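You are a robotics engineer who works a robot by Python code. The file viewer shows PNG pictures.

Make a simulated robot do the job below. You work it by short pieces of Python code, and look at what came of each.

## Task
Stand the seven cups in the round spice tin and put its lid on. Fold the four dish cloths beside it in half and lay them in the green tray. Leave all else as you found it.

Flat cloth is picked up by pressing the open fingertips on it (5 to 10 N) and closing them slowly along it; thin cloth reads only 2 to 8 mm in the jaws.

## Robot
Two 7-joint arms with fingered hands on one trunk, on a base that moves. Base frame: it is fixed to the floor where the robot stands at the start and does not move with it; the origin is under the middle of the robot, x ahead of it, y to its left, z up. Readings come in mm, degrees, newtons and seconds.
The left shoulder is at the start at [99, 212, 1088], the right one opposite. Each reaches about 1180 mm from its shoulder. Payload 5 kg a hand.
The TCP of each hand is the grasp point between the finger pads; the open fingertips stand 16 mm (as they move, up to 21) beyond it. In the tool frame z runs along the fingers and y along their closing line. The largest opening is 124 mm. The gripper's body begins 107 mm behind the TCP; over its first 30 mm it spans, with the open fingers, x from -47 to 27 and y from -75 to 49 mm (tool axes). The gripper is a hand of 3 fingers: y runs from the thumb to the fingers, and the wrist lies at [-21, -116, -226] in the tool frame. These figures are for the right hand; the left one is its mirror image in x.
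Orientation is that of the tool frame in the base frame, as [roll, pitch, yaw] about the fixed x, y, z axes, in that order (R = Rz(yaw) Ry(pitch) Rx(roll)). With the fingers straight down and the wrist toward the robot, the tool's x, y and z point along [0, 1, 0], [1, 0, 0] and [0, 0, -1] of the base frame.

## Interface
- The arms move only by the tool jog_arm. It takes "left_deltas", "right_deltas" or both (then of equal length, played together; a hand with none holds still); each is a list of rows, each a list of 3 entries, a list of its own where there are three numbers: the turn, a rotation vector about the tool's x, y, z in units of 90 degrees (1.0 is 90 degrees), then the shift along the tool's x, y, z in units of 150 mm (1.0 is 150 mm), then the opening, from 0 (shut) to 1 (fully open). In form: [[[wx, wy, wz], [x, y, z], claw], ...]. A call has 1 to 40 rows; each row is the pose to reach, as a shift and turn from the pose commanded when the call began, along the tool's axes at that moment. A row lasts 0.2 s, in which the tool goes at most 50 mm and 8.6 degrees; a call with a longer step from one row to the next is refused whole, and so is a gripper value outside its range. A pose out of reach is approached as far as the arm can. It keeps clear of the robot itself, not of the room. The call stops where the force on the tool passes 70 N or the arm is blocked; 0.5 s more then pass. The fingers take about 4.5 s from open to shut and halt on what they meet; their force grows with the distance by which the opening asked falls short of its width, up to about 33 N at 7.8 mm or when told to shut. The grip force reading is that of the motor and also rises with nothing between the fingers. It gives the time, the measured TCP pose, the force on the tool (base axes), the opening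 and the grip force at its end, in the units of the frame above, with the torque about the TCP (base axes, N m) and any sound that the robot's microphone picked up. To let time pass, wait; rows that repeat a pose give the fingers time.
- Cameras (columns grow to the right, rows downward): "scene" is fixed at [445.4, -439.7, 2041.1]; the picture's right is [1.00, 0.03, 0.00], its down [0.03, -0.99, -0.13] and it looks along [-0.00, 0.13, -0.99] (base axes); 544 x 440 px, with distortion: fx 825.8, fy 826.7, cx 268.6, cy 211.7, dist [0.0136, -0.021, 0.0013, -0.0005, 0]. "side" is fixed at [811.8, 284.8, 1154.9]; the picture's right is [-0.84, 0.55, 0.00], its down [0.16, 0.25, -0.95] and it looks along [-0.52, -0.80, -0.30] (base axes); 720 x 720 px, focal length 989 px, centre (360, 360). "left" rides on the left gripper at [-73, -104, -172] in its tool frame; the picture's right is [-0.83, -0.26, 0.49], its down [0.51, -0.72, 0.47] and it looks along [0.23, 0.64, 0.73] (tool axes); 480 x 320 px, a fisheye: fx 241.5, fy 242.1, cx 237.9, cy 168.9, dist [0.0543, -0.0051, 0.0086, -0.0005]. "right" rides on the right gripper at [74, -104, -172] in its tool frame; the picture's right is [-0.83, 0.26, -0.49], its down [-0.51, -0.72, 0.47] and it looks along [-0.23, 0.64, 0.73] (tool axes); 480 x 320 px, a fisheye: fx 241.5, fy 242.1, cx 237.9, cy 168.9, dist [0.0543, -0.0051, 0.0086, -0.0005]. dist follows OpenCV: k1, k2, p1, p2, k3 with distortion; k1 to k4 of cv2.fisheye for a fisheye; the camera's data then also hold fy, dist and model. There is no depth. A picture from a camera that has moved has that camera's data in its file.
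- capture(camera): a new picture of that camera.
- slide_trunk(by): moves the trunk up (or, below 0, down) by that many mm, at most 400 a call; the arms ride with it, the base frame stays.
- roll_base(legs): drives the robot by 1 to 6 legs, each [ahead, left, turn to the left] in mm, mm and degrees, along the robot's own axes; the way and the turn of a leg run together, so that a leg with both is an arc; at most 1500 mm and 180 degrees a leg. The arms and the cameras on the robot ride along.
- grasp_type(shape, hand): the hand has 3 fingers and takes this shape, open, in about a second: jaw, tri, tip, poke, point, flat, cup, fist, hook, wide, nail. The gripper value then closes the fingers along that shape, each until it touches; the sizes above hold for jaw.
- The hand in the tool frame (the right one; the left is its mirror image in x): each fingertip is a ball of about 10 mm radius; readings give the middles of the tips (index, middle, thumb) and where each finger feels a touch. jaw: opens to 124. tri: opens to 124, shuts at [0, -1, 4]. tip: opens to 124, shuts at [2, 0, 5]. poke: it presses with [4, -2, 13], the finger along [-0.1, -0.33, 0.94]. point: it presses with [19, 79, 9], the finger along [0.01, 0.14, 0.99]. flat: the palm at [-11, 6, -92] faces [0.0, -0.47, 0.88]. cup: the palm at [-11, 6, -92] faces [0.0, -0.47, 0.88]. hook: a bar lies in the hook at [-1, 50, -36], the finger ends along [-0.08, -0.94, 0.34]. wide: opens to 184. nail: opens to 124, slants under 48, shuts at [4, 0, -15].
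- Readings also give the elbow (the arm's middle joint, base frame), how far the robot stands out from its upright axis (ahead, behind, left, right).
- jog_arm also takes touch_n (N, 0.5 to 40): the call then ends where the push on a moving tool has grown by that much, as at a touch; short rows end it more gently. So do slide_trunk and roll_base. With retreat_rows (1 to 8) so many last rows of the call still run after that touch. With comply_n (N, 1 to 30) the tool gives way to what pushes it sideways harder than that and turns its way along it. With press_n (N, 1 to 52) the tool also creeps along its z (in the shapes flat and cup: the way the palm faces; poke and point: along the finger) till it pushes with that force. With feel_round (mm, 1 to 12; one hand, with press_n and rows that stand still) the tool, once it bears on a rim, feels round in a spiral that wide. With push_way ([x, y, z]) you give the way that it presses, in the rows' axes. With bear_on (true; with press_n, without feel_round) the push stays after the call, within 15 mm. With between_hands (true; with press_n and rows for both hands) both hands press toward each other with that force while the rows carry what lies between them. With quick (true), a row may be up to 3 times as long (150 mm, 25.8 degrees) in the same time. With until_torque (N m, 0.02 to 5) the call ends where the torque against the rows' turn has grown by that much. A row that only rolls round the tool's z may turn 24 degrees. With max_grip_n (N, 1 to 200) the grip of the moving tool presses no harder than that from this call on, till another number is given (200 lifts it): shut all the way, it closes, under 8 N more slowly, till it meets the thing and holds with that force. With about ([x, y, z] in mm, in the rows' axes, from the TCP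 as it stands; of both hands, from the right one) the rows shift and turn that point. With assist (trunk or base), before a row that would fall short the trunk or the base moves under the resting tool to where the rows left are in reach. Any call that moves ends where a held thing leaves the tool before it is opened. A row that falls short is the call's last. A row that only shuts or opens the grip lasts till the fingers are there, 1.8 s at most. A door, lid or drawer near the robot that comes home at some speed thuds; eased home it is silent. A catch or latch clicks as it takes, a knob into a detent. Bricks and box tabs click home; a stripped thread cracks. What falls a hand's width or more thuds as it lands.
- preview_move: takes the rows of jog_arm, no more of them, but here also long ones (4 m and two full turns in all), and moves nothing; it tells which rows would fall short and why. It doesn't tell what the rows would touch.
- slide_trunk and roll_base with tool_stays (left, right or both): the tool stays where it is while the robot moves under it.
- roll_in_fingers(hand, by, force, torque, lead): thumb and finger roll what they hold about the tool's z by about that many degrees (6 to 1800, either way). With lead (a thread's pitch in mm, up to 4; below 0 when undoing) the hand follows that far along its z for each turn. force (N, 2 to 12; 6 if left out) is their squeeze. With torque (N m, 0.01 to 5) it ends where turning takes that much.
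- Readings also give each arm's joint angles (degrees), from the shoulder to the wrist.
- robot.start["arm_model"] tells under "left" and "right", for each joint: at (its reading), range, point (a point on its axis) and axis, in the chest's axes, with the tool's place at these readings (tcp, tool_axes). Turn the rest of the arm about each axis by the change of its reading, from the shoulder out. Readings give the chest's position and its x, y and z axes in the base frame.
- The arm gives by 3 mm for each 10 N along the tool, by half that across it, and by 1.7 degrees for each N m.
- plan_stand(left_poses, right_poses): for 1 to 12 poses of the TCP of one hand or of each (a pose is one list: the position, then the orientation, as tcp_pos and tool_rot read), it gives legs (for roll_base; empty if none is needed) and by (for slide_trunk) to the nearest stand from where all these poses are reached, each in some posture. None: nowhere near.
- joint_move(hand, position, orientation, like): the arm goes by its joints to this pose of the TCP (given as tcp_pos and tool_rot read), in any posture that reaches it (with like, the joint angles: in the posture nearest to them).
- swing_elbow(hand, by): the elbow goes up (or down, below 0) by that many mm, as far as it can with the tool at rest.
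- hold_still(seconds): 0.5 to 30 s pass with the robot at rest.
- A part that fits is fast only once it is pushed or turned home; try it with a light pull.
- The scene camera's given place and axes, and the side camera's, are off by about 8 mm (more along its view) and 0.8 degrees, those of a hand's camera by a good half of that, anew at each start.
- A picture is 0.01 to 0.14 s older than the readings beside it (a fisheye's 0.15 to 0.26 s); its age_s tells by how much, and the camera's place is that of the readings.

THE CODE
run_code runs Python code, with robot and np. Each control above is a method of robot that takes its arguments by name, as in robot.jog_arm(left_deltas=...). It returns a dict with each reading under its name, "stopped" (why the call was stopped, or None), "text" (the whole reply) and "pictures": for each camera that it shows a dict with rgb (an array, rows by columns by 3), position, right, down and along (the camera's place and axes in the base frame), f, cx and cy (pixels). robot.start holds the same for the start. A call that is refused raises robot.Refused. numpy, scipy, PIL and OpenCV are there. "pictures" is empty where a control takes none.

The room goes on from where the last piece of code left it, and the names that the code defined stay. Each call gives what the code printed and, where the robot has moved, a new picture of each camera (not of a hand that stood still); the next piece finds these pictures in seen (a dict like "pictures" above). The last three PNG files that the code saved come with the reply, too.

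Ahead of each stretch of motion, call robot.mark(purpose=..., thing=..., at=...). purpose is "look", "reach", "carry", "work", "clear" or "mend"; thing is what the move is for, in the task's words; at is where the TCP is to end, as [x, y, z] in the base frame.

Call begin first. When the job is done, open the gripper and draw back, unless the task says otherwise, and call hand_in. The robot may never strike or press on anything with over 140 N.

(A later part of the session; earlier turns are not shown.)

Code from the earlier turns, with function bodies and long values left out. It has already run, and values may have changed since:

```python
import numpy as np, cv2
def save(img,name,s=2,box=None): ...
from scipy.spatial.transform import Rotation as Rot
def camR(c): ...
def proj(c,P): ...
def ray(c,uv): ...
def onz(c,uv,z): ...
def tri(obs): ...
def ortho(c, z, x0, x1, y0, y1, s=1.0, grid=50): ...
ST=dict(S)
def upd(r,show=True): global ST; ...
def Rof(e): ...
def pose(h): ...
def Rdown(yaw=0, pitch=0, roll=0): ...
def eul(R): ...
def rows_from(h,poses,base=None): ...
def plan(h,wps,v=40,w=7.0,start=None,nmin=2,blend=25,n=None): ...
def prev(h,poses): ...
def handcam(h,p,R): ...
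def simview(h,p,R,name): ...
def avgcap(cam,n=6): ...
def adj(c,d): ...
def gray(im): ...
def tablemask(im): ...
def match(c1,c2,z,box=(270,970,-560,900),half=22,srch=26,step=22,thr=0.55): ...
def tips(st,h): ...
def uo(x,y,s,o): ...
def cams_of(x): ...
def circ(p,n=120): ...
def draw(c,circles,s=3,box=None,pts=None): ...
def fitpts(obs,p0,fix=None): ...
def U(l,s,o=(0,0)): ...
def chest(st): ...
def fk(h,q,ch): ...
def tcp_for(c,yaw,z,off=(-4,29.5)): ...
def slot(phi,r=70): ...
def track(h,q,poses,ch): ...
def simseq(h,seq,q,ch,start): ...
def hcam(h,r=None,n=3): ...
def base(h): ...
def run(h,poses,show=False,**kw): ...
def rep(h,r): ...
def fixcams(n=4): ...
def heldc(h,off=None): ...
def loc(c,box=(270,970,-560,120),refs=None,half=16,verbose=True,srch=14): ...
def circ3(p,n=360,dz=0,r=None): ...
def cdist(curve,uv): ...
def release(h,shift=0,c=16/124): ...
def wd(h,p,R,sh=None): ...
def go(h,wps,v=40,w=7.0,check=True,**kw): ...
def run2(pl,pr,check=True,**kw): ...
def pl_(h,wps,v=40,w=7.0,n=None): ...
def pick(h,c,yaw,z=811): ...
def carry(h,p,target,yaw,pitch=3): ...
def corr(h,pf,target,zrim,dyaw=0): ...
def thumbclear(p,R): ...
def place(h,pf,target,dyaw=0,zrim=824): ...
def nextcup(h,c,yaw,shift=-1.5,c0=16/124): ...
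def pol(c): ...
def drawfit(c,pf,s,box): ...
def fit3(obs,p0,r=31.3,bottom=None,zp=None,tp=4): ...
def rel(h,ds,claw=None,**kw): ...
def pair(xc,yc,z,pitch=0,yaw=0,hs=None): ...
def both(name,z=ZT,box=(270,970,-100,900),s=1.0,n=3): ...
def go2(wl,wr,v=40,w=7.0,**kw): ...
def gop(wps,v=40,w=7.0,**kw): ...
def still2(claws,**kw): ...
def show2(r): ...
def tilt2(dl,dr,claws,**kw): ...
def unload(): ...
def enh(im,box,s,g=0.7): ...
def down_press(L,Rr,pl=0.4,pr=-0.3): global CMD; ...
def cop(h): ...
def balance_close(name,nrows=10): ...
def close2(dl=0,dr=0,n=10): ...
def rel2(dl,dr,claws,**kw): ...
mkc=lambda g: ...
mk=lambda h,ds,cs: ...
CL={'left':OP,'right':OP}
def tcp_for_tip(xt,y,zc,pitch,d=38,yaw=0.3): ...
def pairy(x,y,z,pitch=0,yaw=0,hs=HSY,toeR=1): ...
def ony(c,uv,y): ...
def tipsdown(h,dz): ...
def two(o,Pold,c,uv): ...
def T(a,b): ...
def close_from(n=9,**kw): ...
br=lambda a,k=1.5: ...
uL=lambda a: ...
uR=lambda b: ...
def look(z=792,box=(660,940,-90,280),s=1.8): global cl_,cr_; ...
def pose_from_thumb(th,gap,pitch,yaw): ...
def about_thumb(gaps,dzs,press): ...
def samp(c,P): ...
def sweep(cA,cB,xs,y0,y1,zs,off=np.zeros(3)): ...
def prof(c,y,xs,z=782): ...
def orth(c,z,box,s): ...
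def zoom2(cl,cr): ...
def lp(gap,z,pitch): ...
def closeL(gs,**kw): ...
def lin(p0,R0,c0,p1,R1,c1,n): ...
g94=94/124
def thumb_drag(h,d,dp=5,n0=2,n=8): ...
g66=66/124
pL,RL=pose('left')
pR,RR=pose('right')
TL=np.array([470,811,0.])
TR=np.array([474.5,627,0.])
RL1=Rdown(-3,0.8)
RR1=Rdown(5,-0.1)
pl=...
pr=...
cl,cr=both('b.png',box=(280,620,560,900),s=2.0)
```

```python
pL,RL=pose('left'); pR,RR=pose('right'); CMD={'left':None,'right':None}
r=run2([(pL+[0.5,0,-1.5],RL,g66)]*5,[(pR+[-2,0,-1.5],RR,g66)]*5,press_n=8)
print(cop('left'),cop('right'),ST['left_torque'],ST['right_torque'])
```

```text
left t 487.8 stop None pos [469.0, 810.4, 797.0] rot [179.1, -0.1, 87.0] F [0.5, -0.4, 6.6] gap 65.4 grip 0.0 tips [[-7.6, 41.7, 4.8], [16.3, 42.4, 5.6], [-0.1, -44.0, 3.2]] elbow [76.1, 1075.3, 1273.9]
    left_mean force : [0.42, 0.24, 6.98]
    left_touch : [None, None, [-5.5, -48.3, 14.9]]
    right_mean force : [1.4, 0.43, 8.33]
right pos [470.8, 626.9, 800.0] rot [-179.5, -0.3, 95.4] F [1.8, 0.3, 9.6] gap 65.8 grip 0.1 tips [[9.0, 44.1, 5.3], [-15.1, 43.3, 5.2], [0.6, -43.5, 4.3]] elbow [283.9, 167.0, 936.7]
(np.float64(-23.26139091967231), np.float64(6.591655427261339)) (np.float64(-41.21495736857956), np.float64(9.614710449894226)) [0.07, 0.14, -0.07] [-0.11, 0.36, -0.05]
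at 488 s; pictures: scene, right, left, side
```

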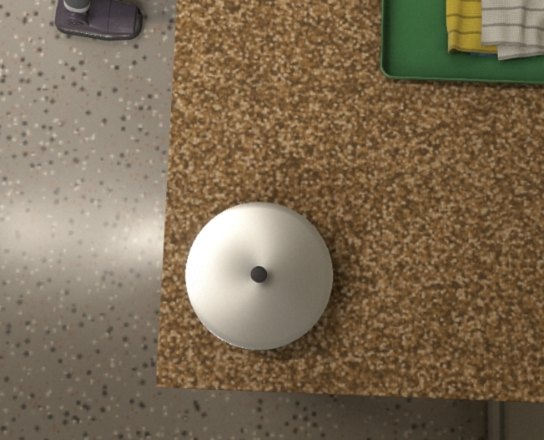

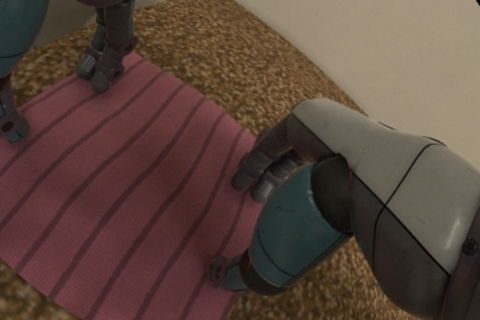

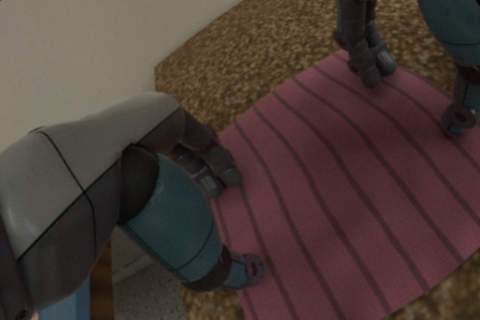

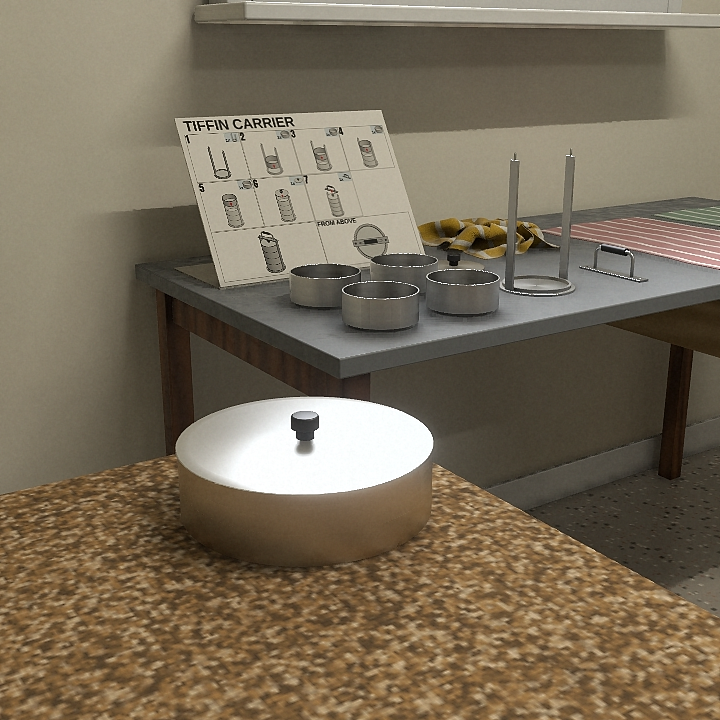

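```python
r=tilt2((0.3,0),(0.7,0),[g66]*4,press_n=8.5)
print(cop('left'),cop('right'))
```

```text
t 488.7 stop None
  left tcp_pos [468.9, 810.4, 797.4] tool_rot [179.3, 0.0, 87.0] contact_force [0.2, 0.3, 8.0] torque [0.07, 0.19, -0.07] finger_gap 65.7 grasp_force 0.1 fingertips [[-7.6, 41.7, 4.8], [16.3, 42.4, 5.6], [-0.2, -43.9, 4.4]] touch [None, None, [-5.4, -48.7, 16.9]]
  right tcp_pos [470.9, 627.3, 799.5] tool_rot [-179.8, -0.4, 95.0] contact_force [-0.3, 0.9, 7.3] torque [-0.04, -0.11, -0.02] finger_gap 67.2 grasp_force 0.0 fingertips [[7.4, 43.4, 5.1], [-15.1, 43.3, 5.2], [0.9, -44.7, 3.9]] touch [None, None, [5.2, -50.7, 16.2]]
(np.float64(-24.74768760900462), np.float64(7.997154722237915)) (np.float64(15.106648049025925), np.float64(7.292566505012422))
at 489 s; pictures: scene, side
```

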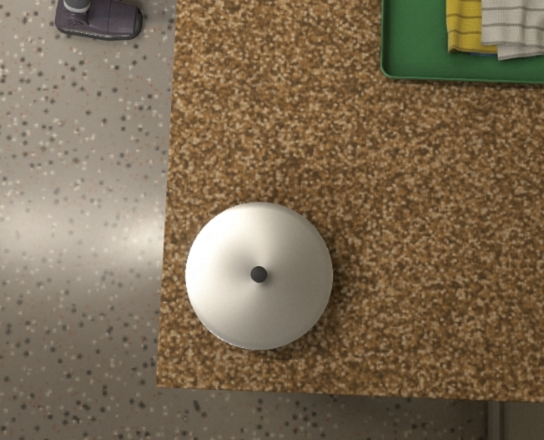

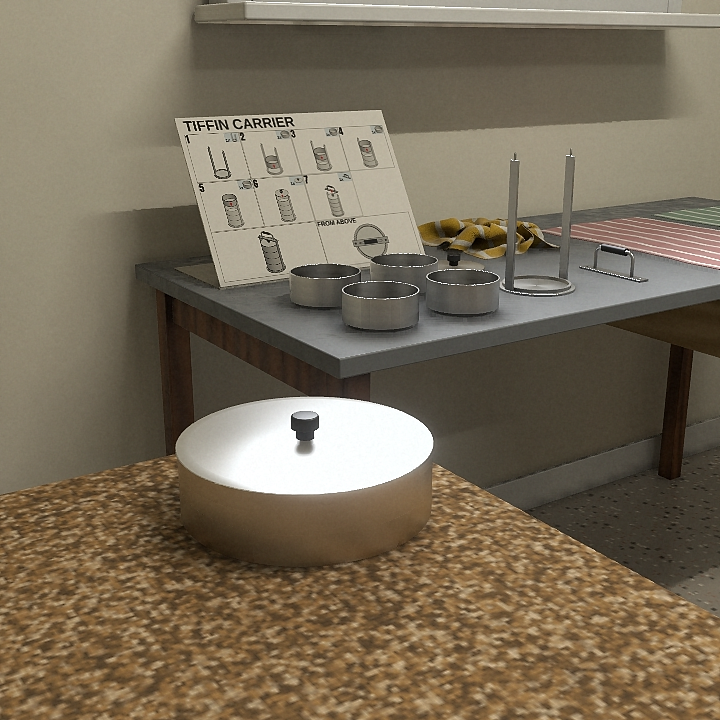

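```python
robot.mark(purpose='work',thing='pink dish cloth',at=[470,719,797])
mk=lambda dx:[[[dx/90,0,0],[0,0,2.0/150],0.0]]*3
r=robot.jog_arm(left_deltas=mk(0.15),right_deltas=mk(-0.3),max_grip_n=16); upd(r,False); CL['left']=0; CL['right']=0; CMD={'left':None,'right':None}; show2(r)
cl,cr=both('b.png',box=(280,620,560,900),s=2.0); zoom2(cl,cr)
```

```text
t 489.8 stop None
  left tcp_pos [470.0, 810.1, 797.5] tool_rot [179.3, 0.3, 86.9] contact_force [1.9, 0.9, 11.2] torque [0.04, 0.09, 0.05] finger_gap 60.1 grasp_force 0.0 fingertips [[-8.0, 35.1, 5.8], [16.0, 42.1, 3.9], [0.7, -43.6, 4.0]] touch [[-12.7, 38.2, 16.9], None, [-3.6, -48.2, 16.1]]
  right tcp_pos [470.9, 627.4, 799.5] tool_rot [-179.8, -0.4, 94.9] contact_force [0.2, 0.2, 12.8] torque [-0.07, 0.03, -0.05] finger_gap 63.4 grasp_force 15.5 fingertips [[9.2, 41.9, 5.7], [-15.3, 38.7, 5.0], [0.9, -44.7, 3.9]] touch [None, None, [4.8, -51.1, 16.2]]
at 491 s; pictures: scene, right, left, side, b.png, l.png, a.png
```

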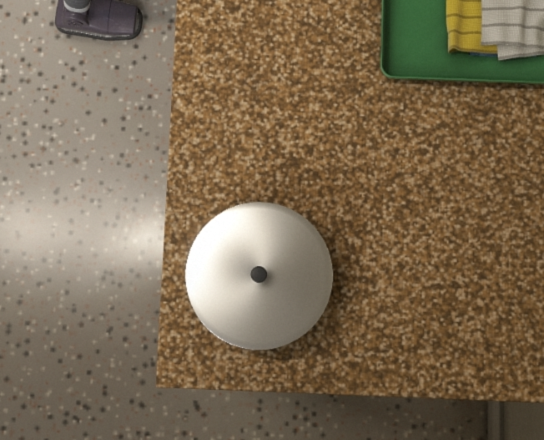

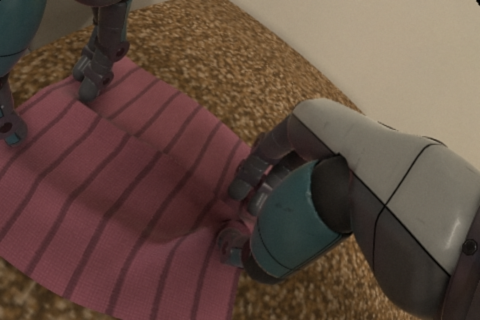

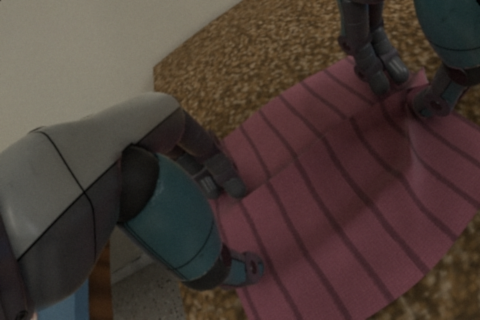

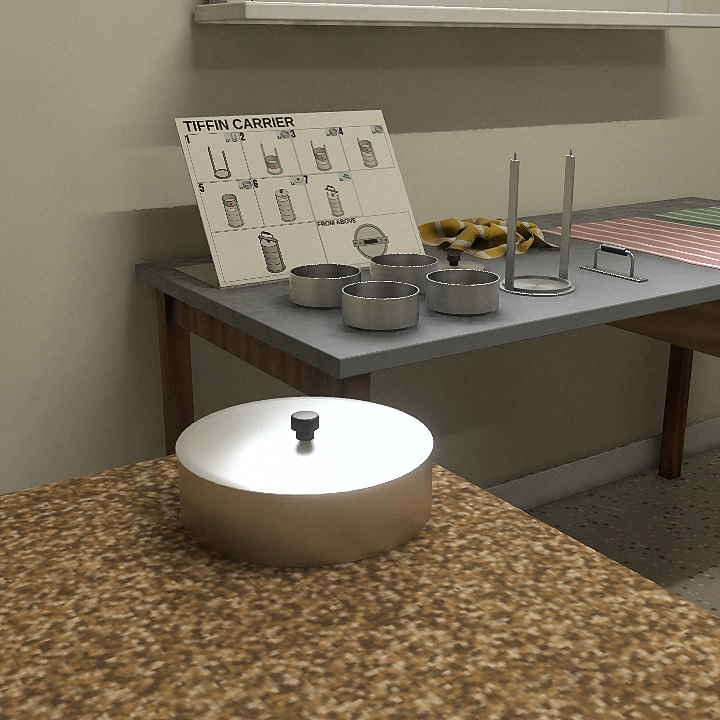

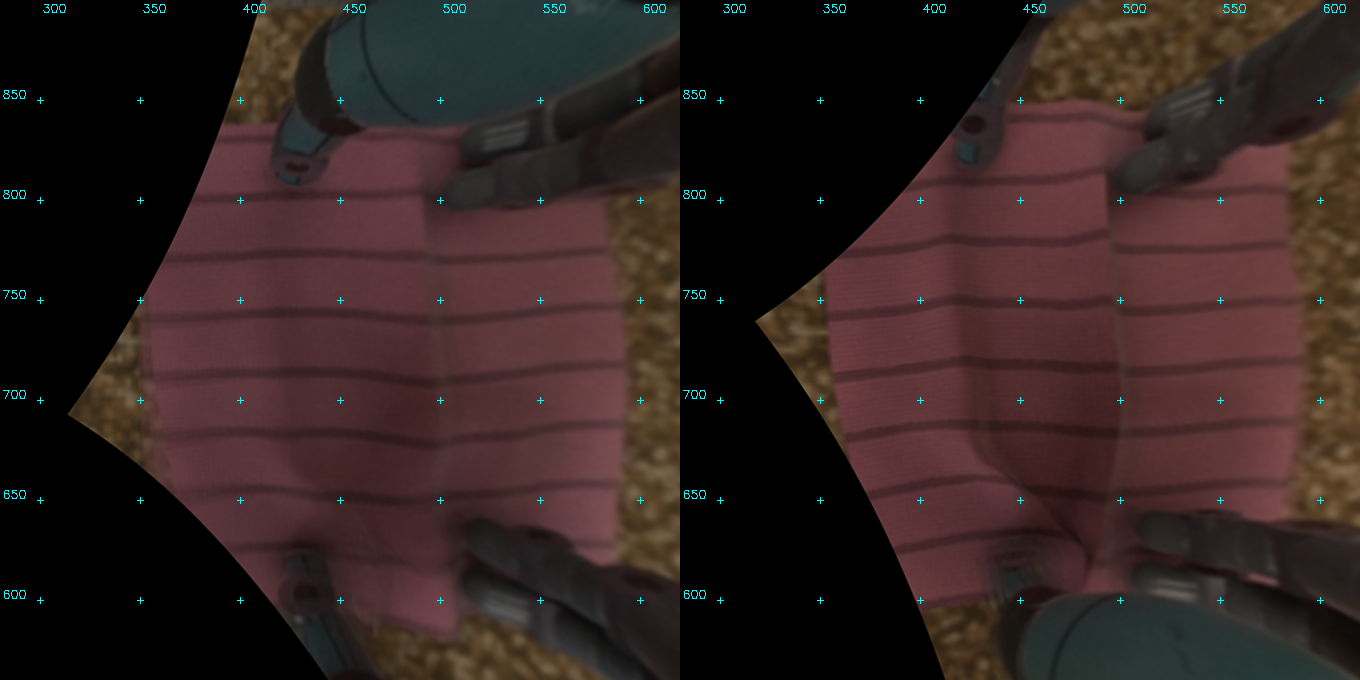

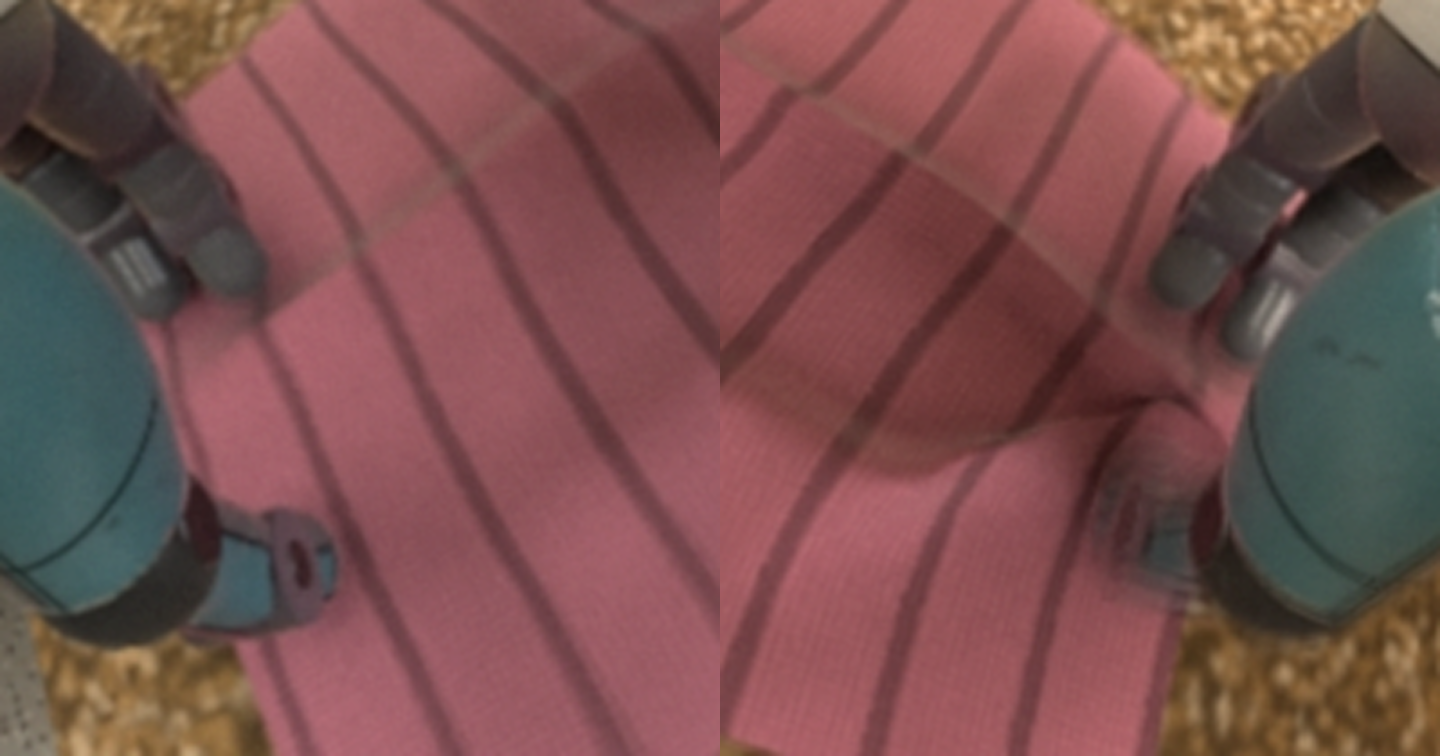

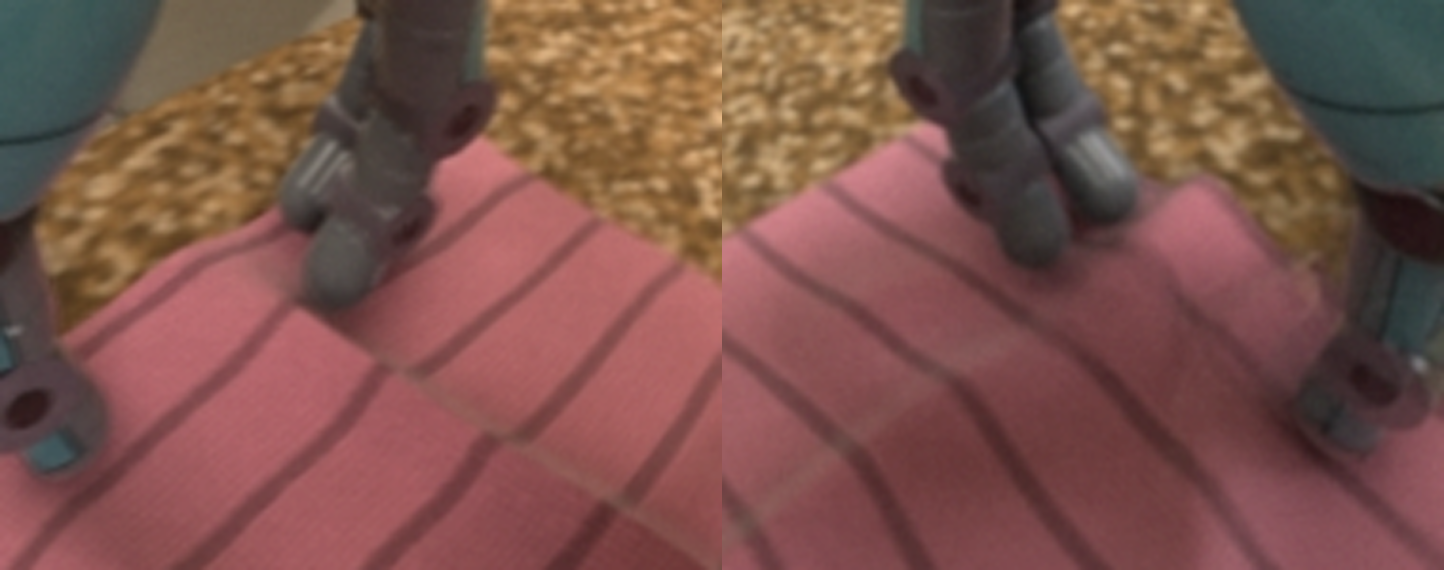

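```python
cl,cr=both('b.png',box=(280,620,560,900),s=2.0,n=2); zoom2(cl,cr)
```

```text
at 492 s; pictures: b.png, l.png, a.png
```

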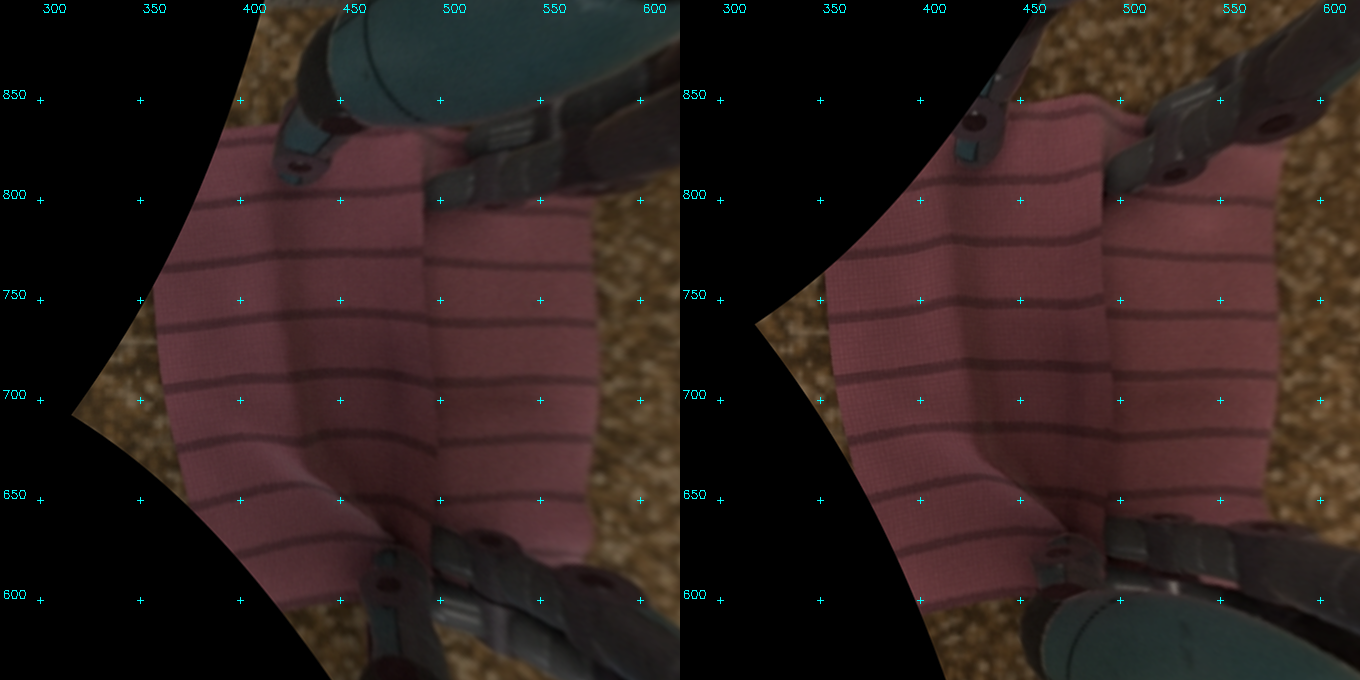

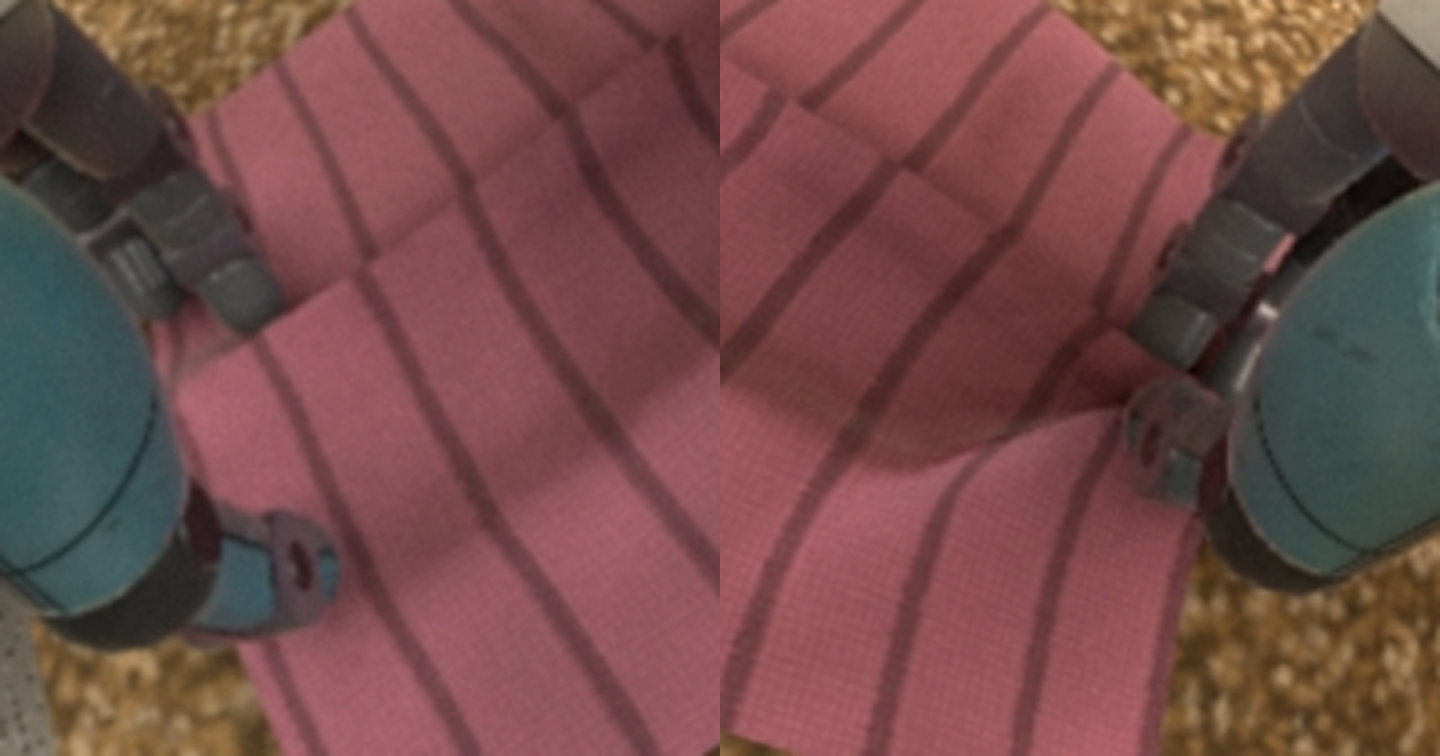

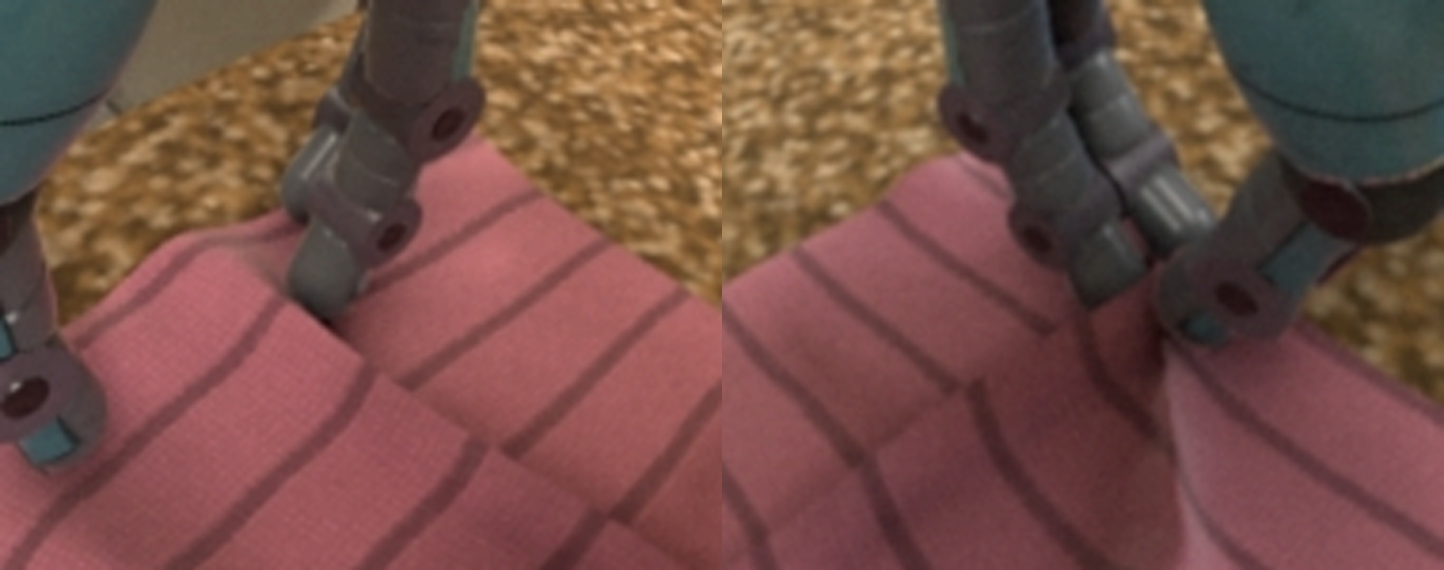

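```python
r=robot.hold_still(seconds=0.5); upd(r,False); show2(r); print(cop('left'),cop('right'))
cl,cr=both('b.png',box=(280,620,560,900),s=2.0,n=2); zoom2(cl,cr)
```

```text
t 492.3 stop None
  left tcp_pos [472.4, 810.1, 798.0] tool_rot [178.7, 0.5, 87.0] contact_force [5.6, 0.4, 13.0] torque [-0.08, -0.11, 0.1] finger_gap 49.4 grasp_force 0.0 fingertips [[-9.2, 18.9, 6.0], [16.1, 41.3, 5.0], [-0.3, -44.1, 4.0]] touch [[-14.4, 20.4, 16.7], None, None]
  right tcp_pos [473.7, 627.7, 798.7] tool_rot [179.6, -0.3, 95.1] contact_force [4.4, 2.0, 11.3] torque [0.06, -0.19, -0.07] finger_gap 10.7 grasp_force 15.5 fingertips [[7.4, 14.1, 4.1], [-16.4, 11.3, 4.6], [1.7, -6.8, -0.1]] touch None
(np.float64(1.635948368200121), np.float64(12.875800901844302)) (np.float64(10.721748457343828), np.float64(11.259350310643956))
at 492 s; pictures: scene, right, left, side, b.png, l.png, a.png
```

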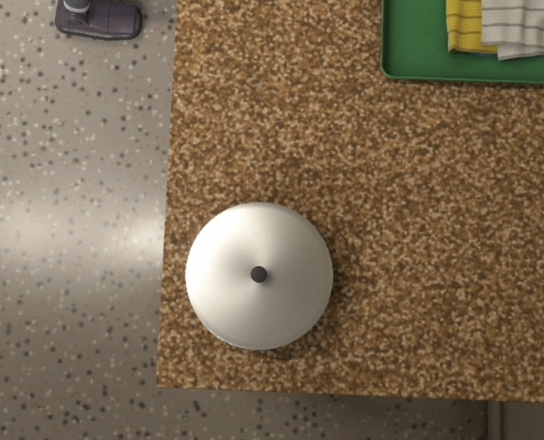

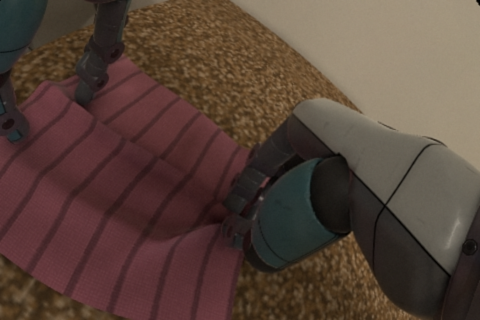

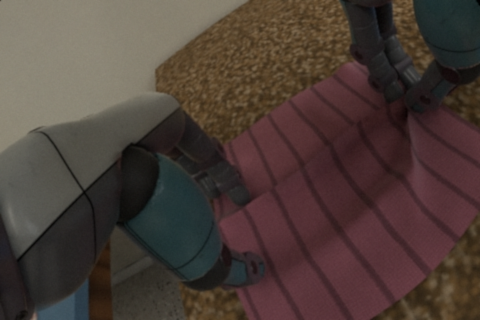

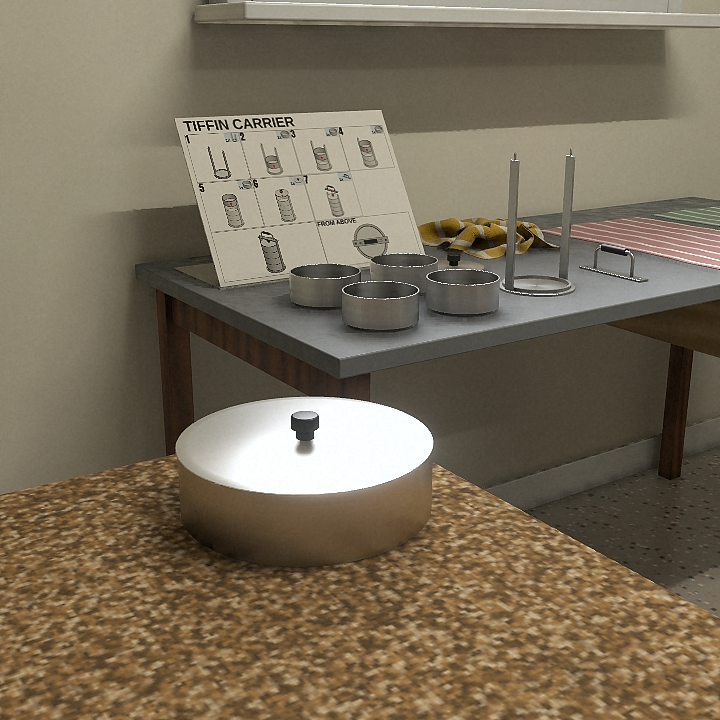

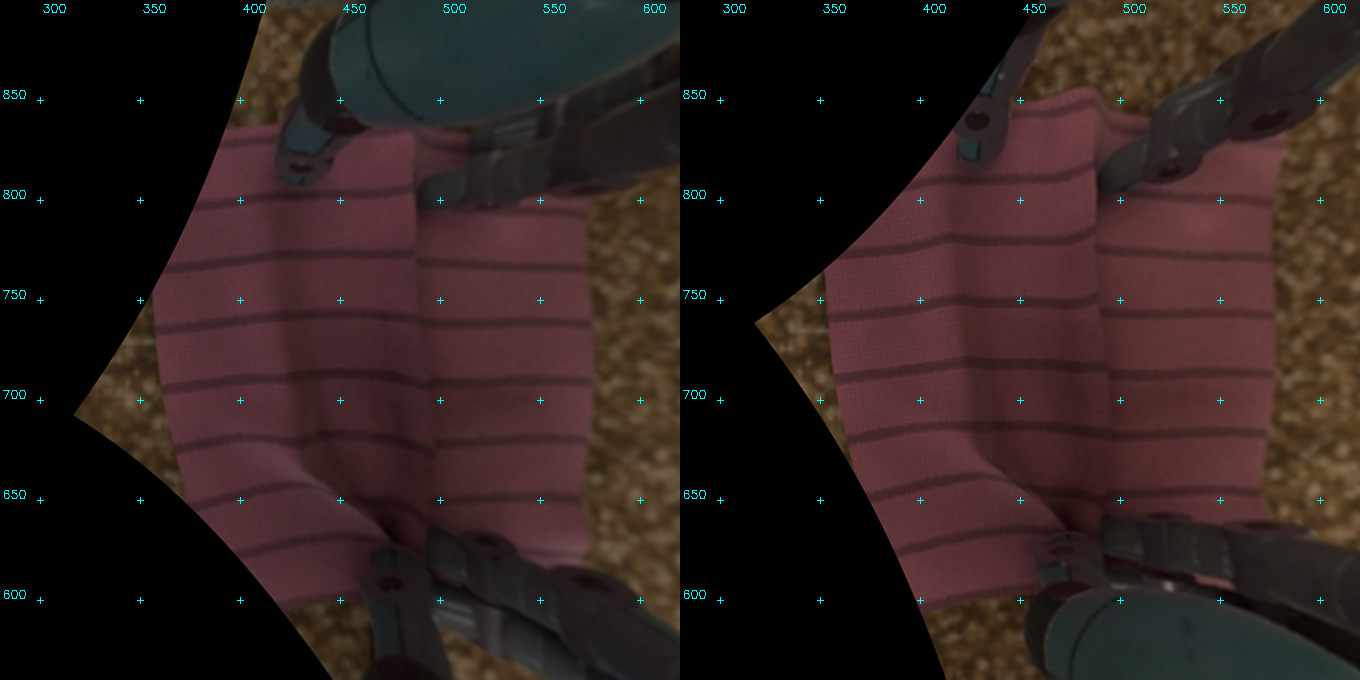

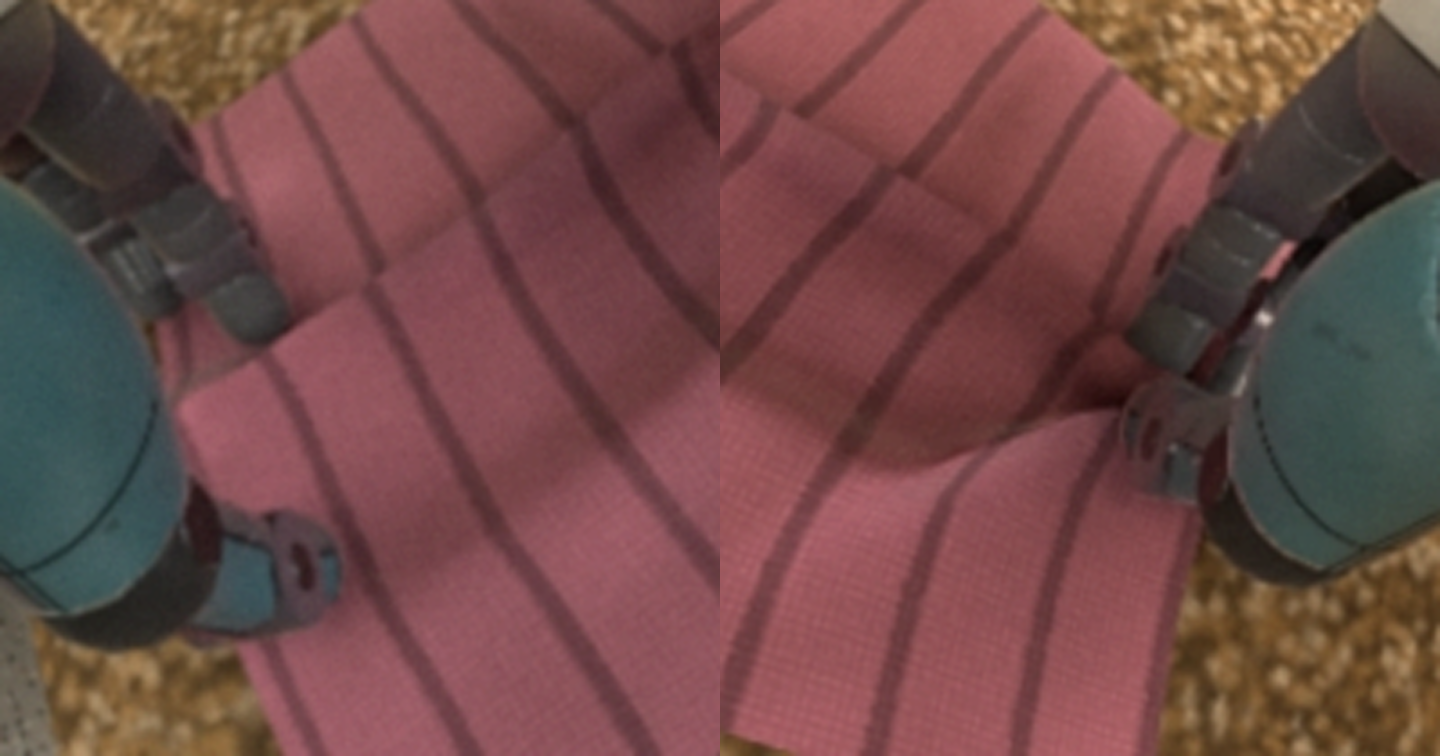

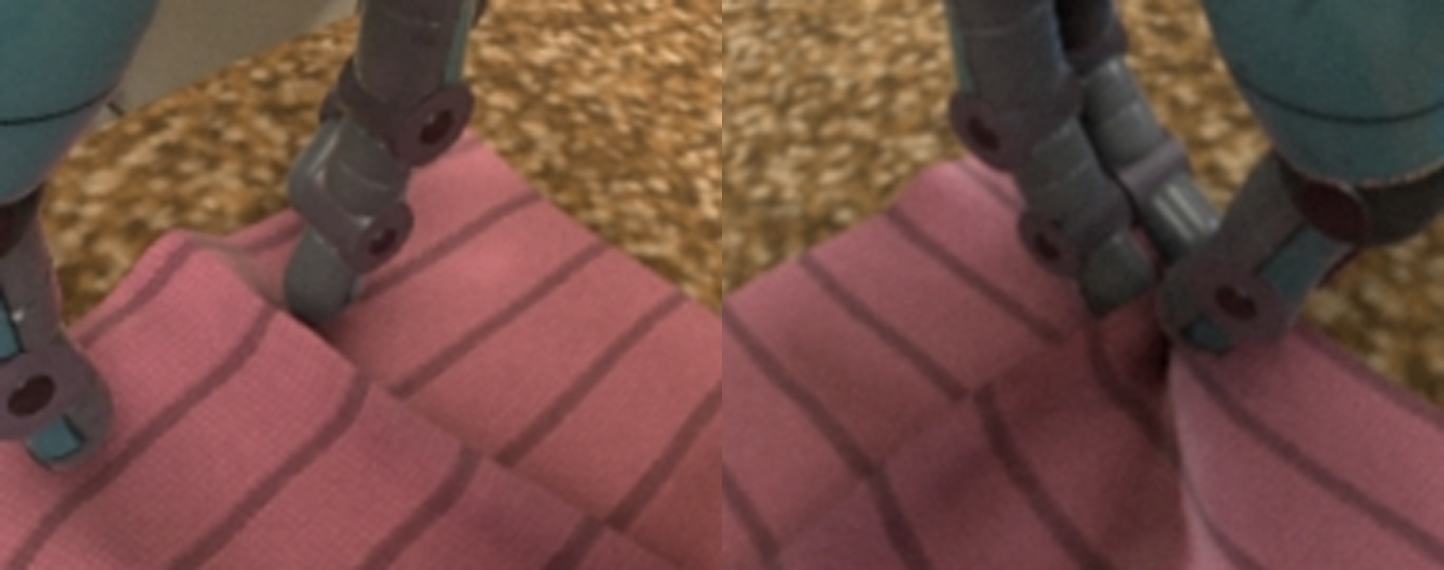

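```python
rows=[[[0,0,0],[0,dy/150,2*0/150],0.0] for dy in [4,7,10,12.5,14.5,16]]
r=robot.jog_arm(left_deltas=rows,max_grip_n=16); upd(r,False); show2(r); print(cop('left'))
cl,cr=both('b.png',box=(280,620,560,900),s=2.0,n=1); zoom2(cl,cr)
```

```text
t 494.1 stop None
  left tcp_pos [482.8, 808.7, 796.5] tool_rot [-180.0, 0.4, 86.8] contact_force [-6.3, 0.5, 11.5] torque [-0.02, 0.32, 0.0] finger_gap 19.6 grasp_force 16.1 fingertips [[-7.0, -7.6, 0.5], [16.1, 26.4, 2.2], [0.1, -26.0, 2.5]] touch [None, None, [-4.7, -30.1, 15.4]]
  right tcp_pos [473.0, 626.9, 800.0] tool_rot [179.6, -0.3, 95.1] contact_force [4.6, 0.7, 10.3] torque [0.05, -0.17, -0.1] finger_gap 3.9 grasp_force 15.7 fingertips [[9.3, 12.7, 5.0], [-16.4, 7.4, 3.6], [2.2, -6.1, 1.3]] touch None
(np.float64(-18.8933294169887), np.float64(11.500749802469002))
at 494 s; pictures: scene, right, left, side, b.png, l.png, a.png
```

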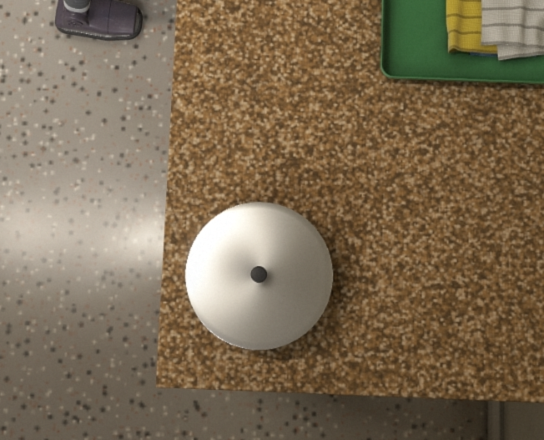

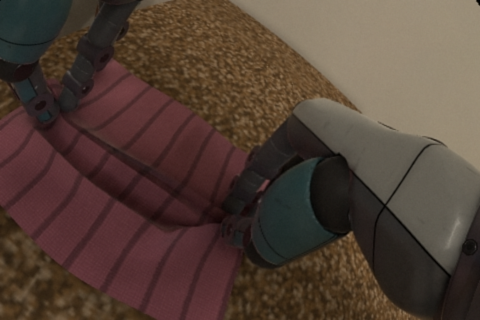

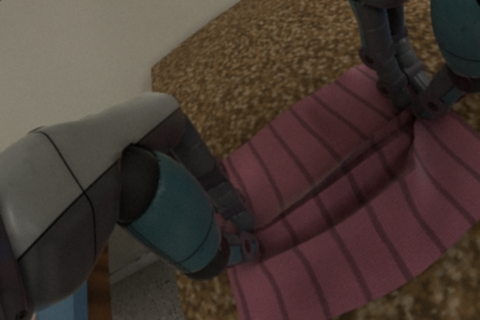

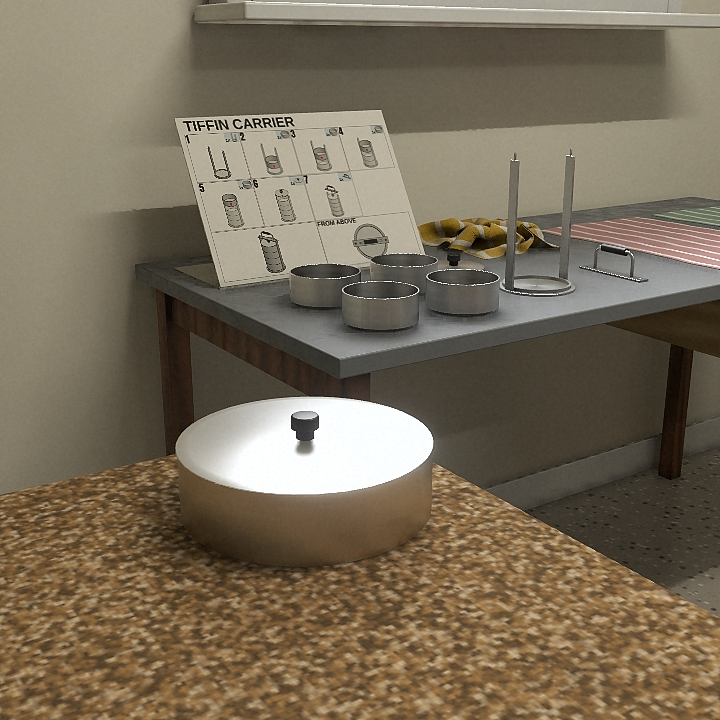

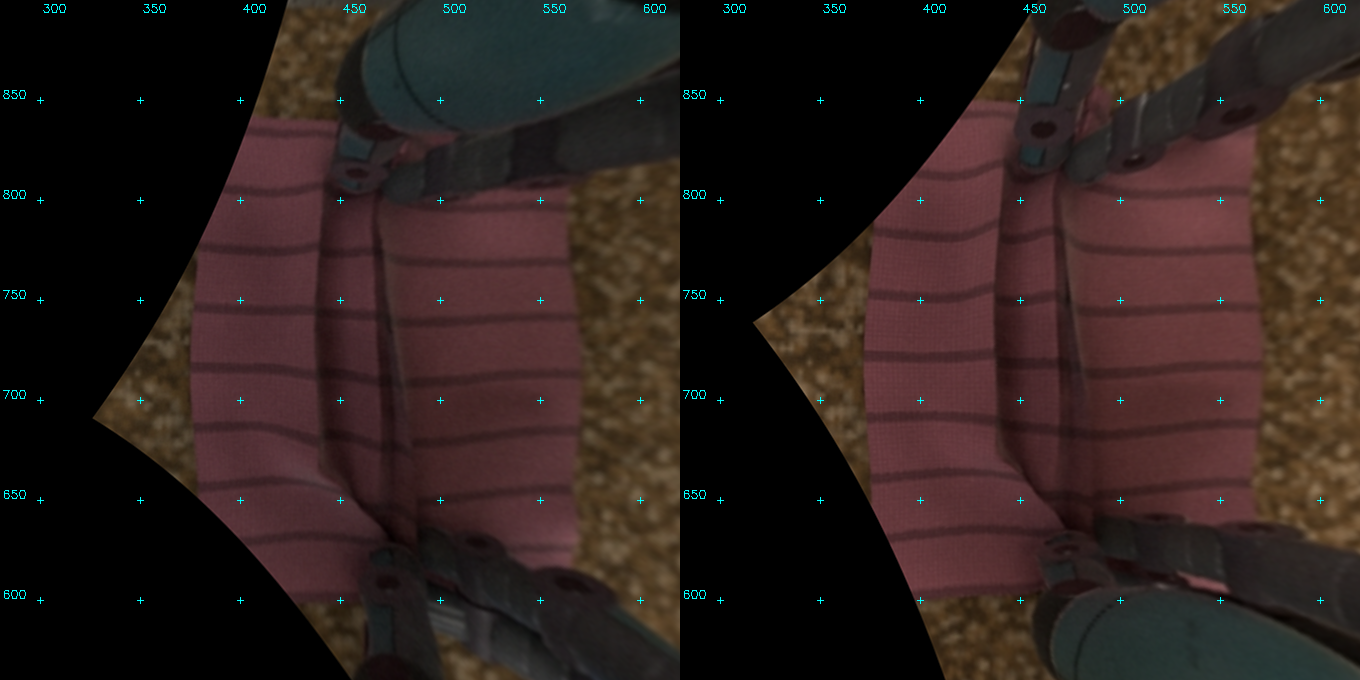

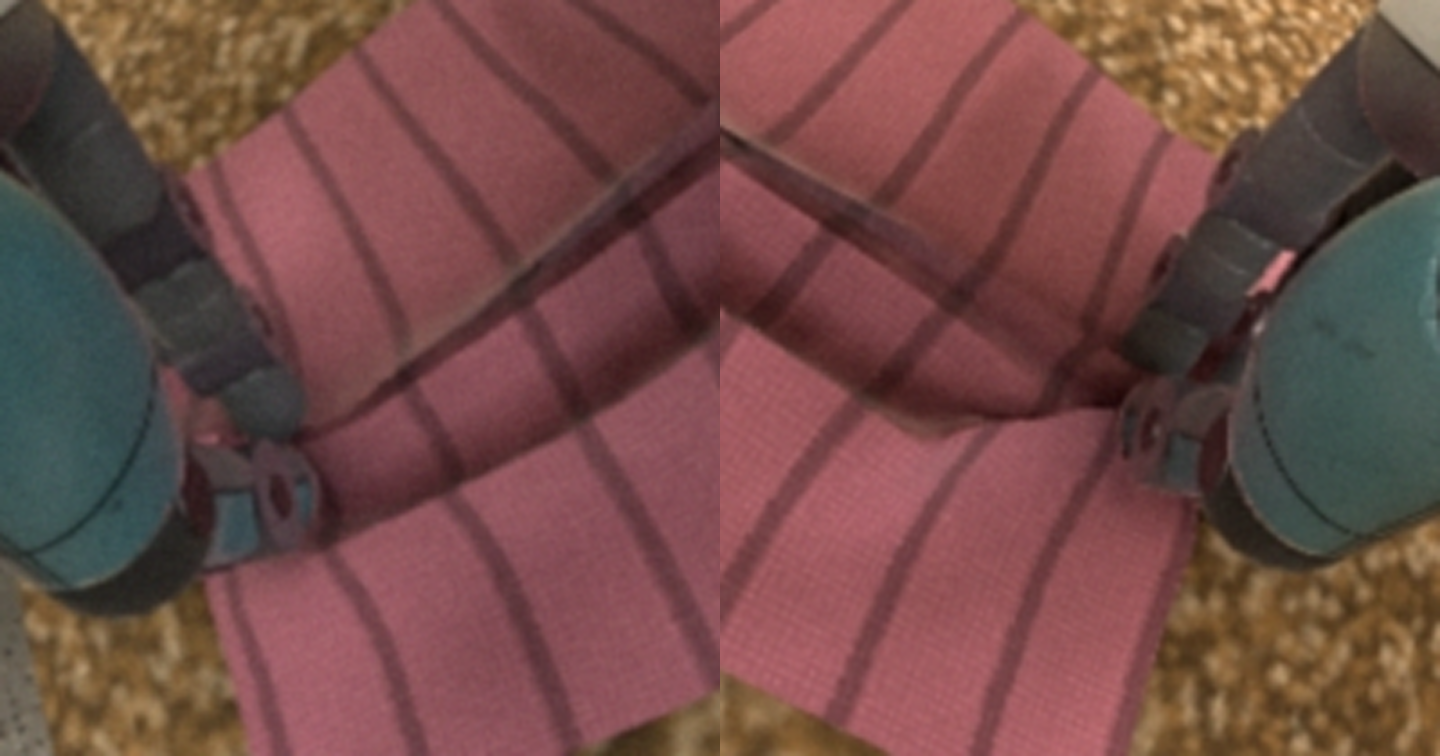

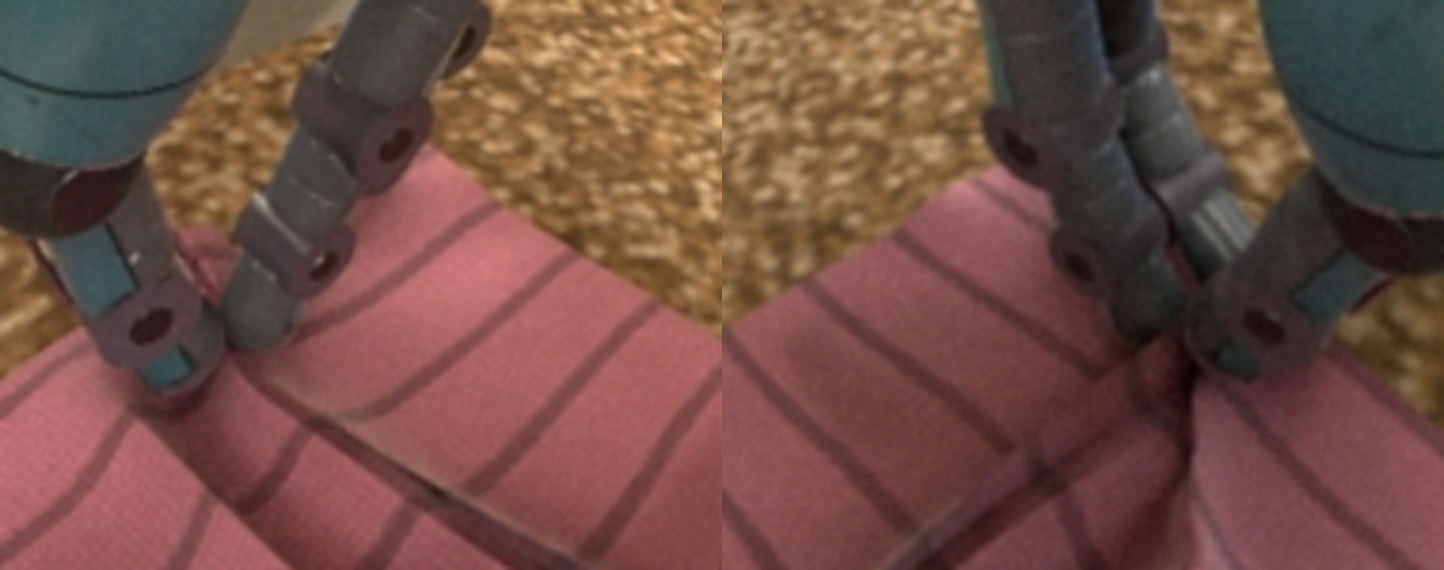

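```python
rows=[[[0,0,0],[0,0,-dz/150],0.0] for dz in [1.5,2.5,3.0,3.0,3.0,3.0]]
r=robot.jog_arm(left_deltas=rows,right_deltas=rows,max_grip_n=20); upd(r,False); show2(r)
cl,cr=both('b.png',box=(280,620,560,900),s=2.0,n=2); zoom2(cl,cr)
```

```text
t 495.8 stop None
  left tcp_pos [485.3, 809.7, 795.8] tool_rot [179.5, 0.4, 86.9] contact_force [-0.8, -1.1, 1.6] torque [-0.02, 0.02, 0.02] finger_gap 9.3 grasp_force 20.0 fingertips [[-7.6, -3.2, 2.4], [15.1, 17.9, 1.9], [3.6, -14.3, 0.9]] touch None
  right tcp_pos [472.8, 627.0, 800.4] tool_rot [179.8, -0.2, 95.1] contact_force [4.0, 1.4, 6.4] torque [-0.04, -0.06, -0.09] finger_gap 0.0 grasp_force 20.5 fingertips [[9.2, 12.3, 5.8], [-15.4, 5.3, 4.2], [1.8, -5.5, 1.6]] touch None
at 496 s; pictures: scene, left, side, b.png, l.png, a.png
```

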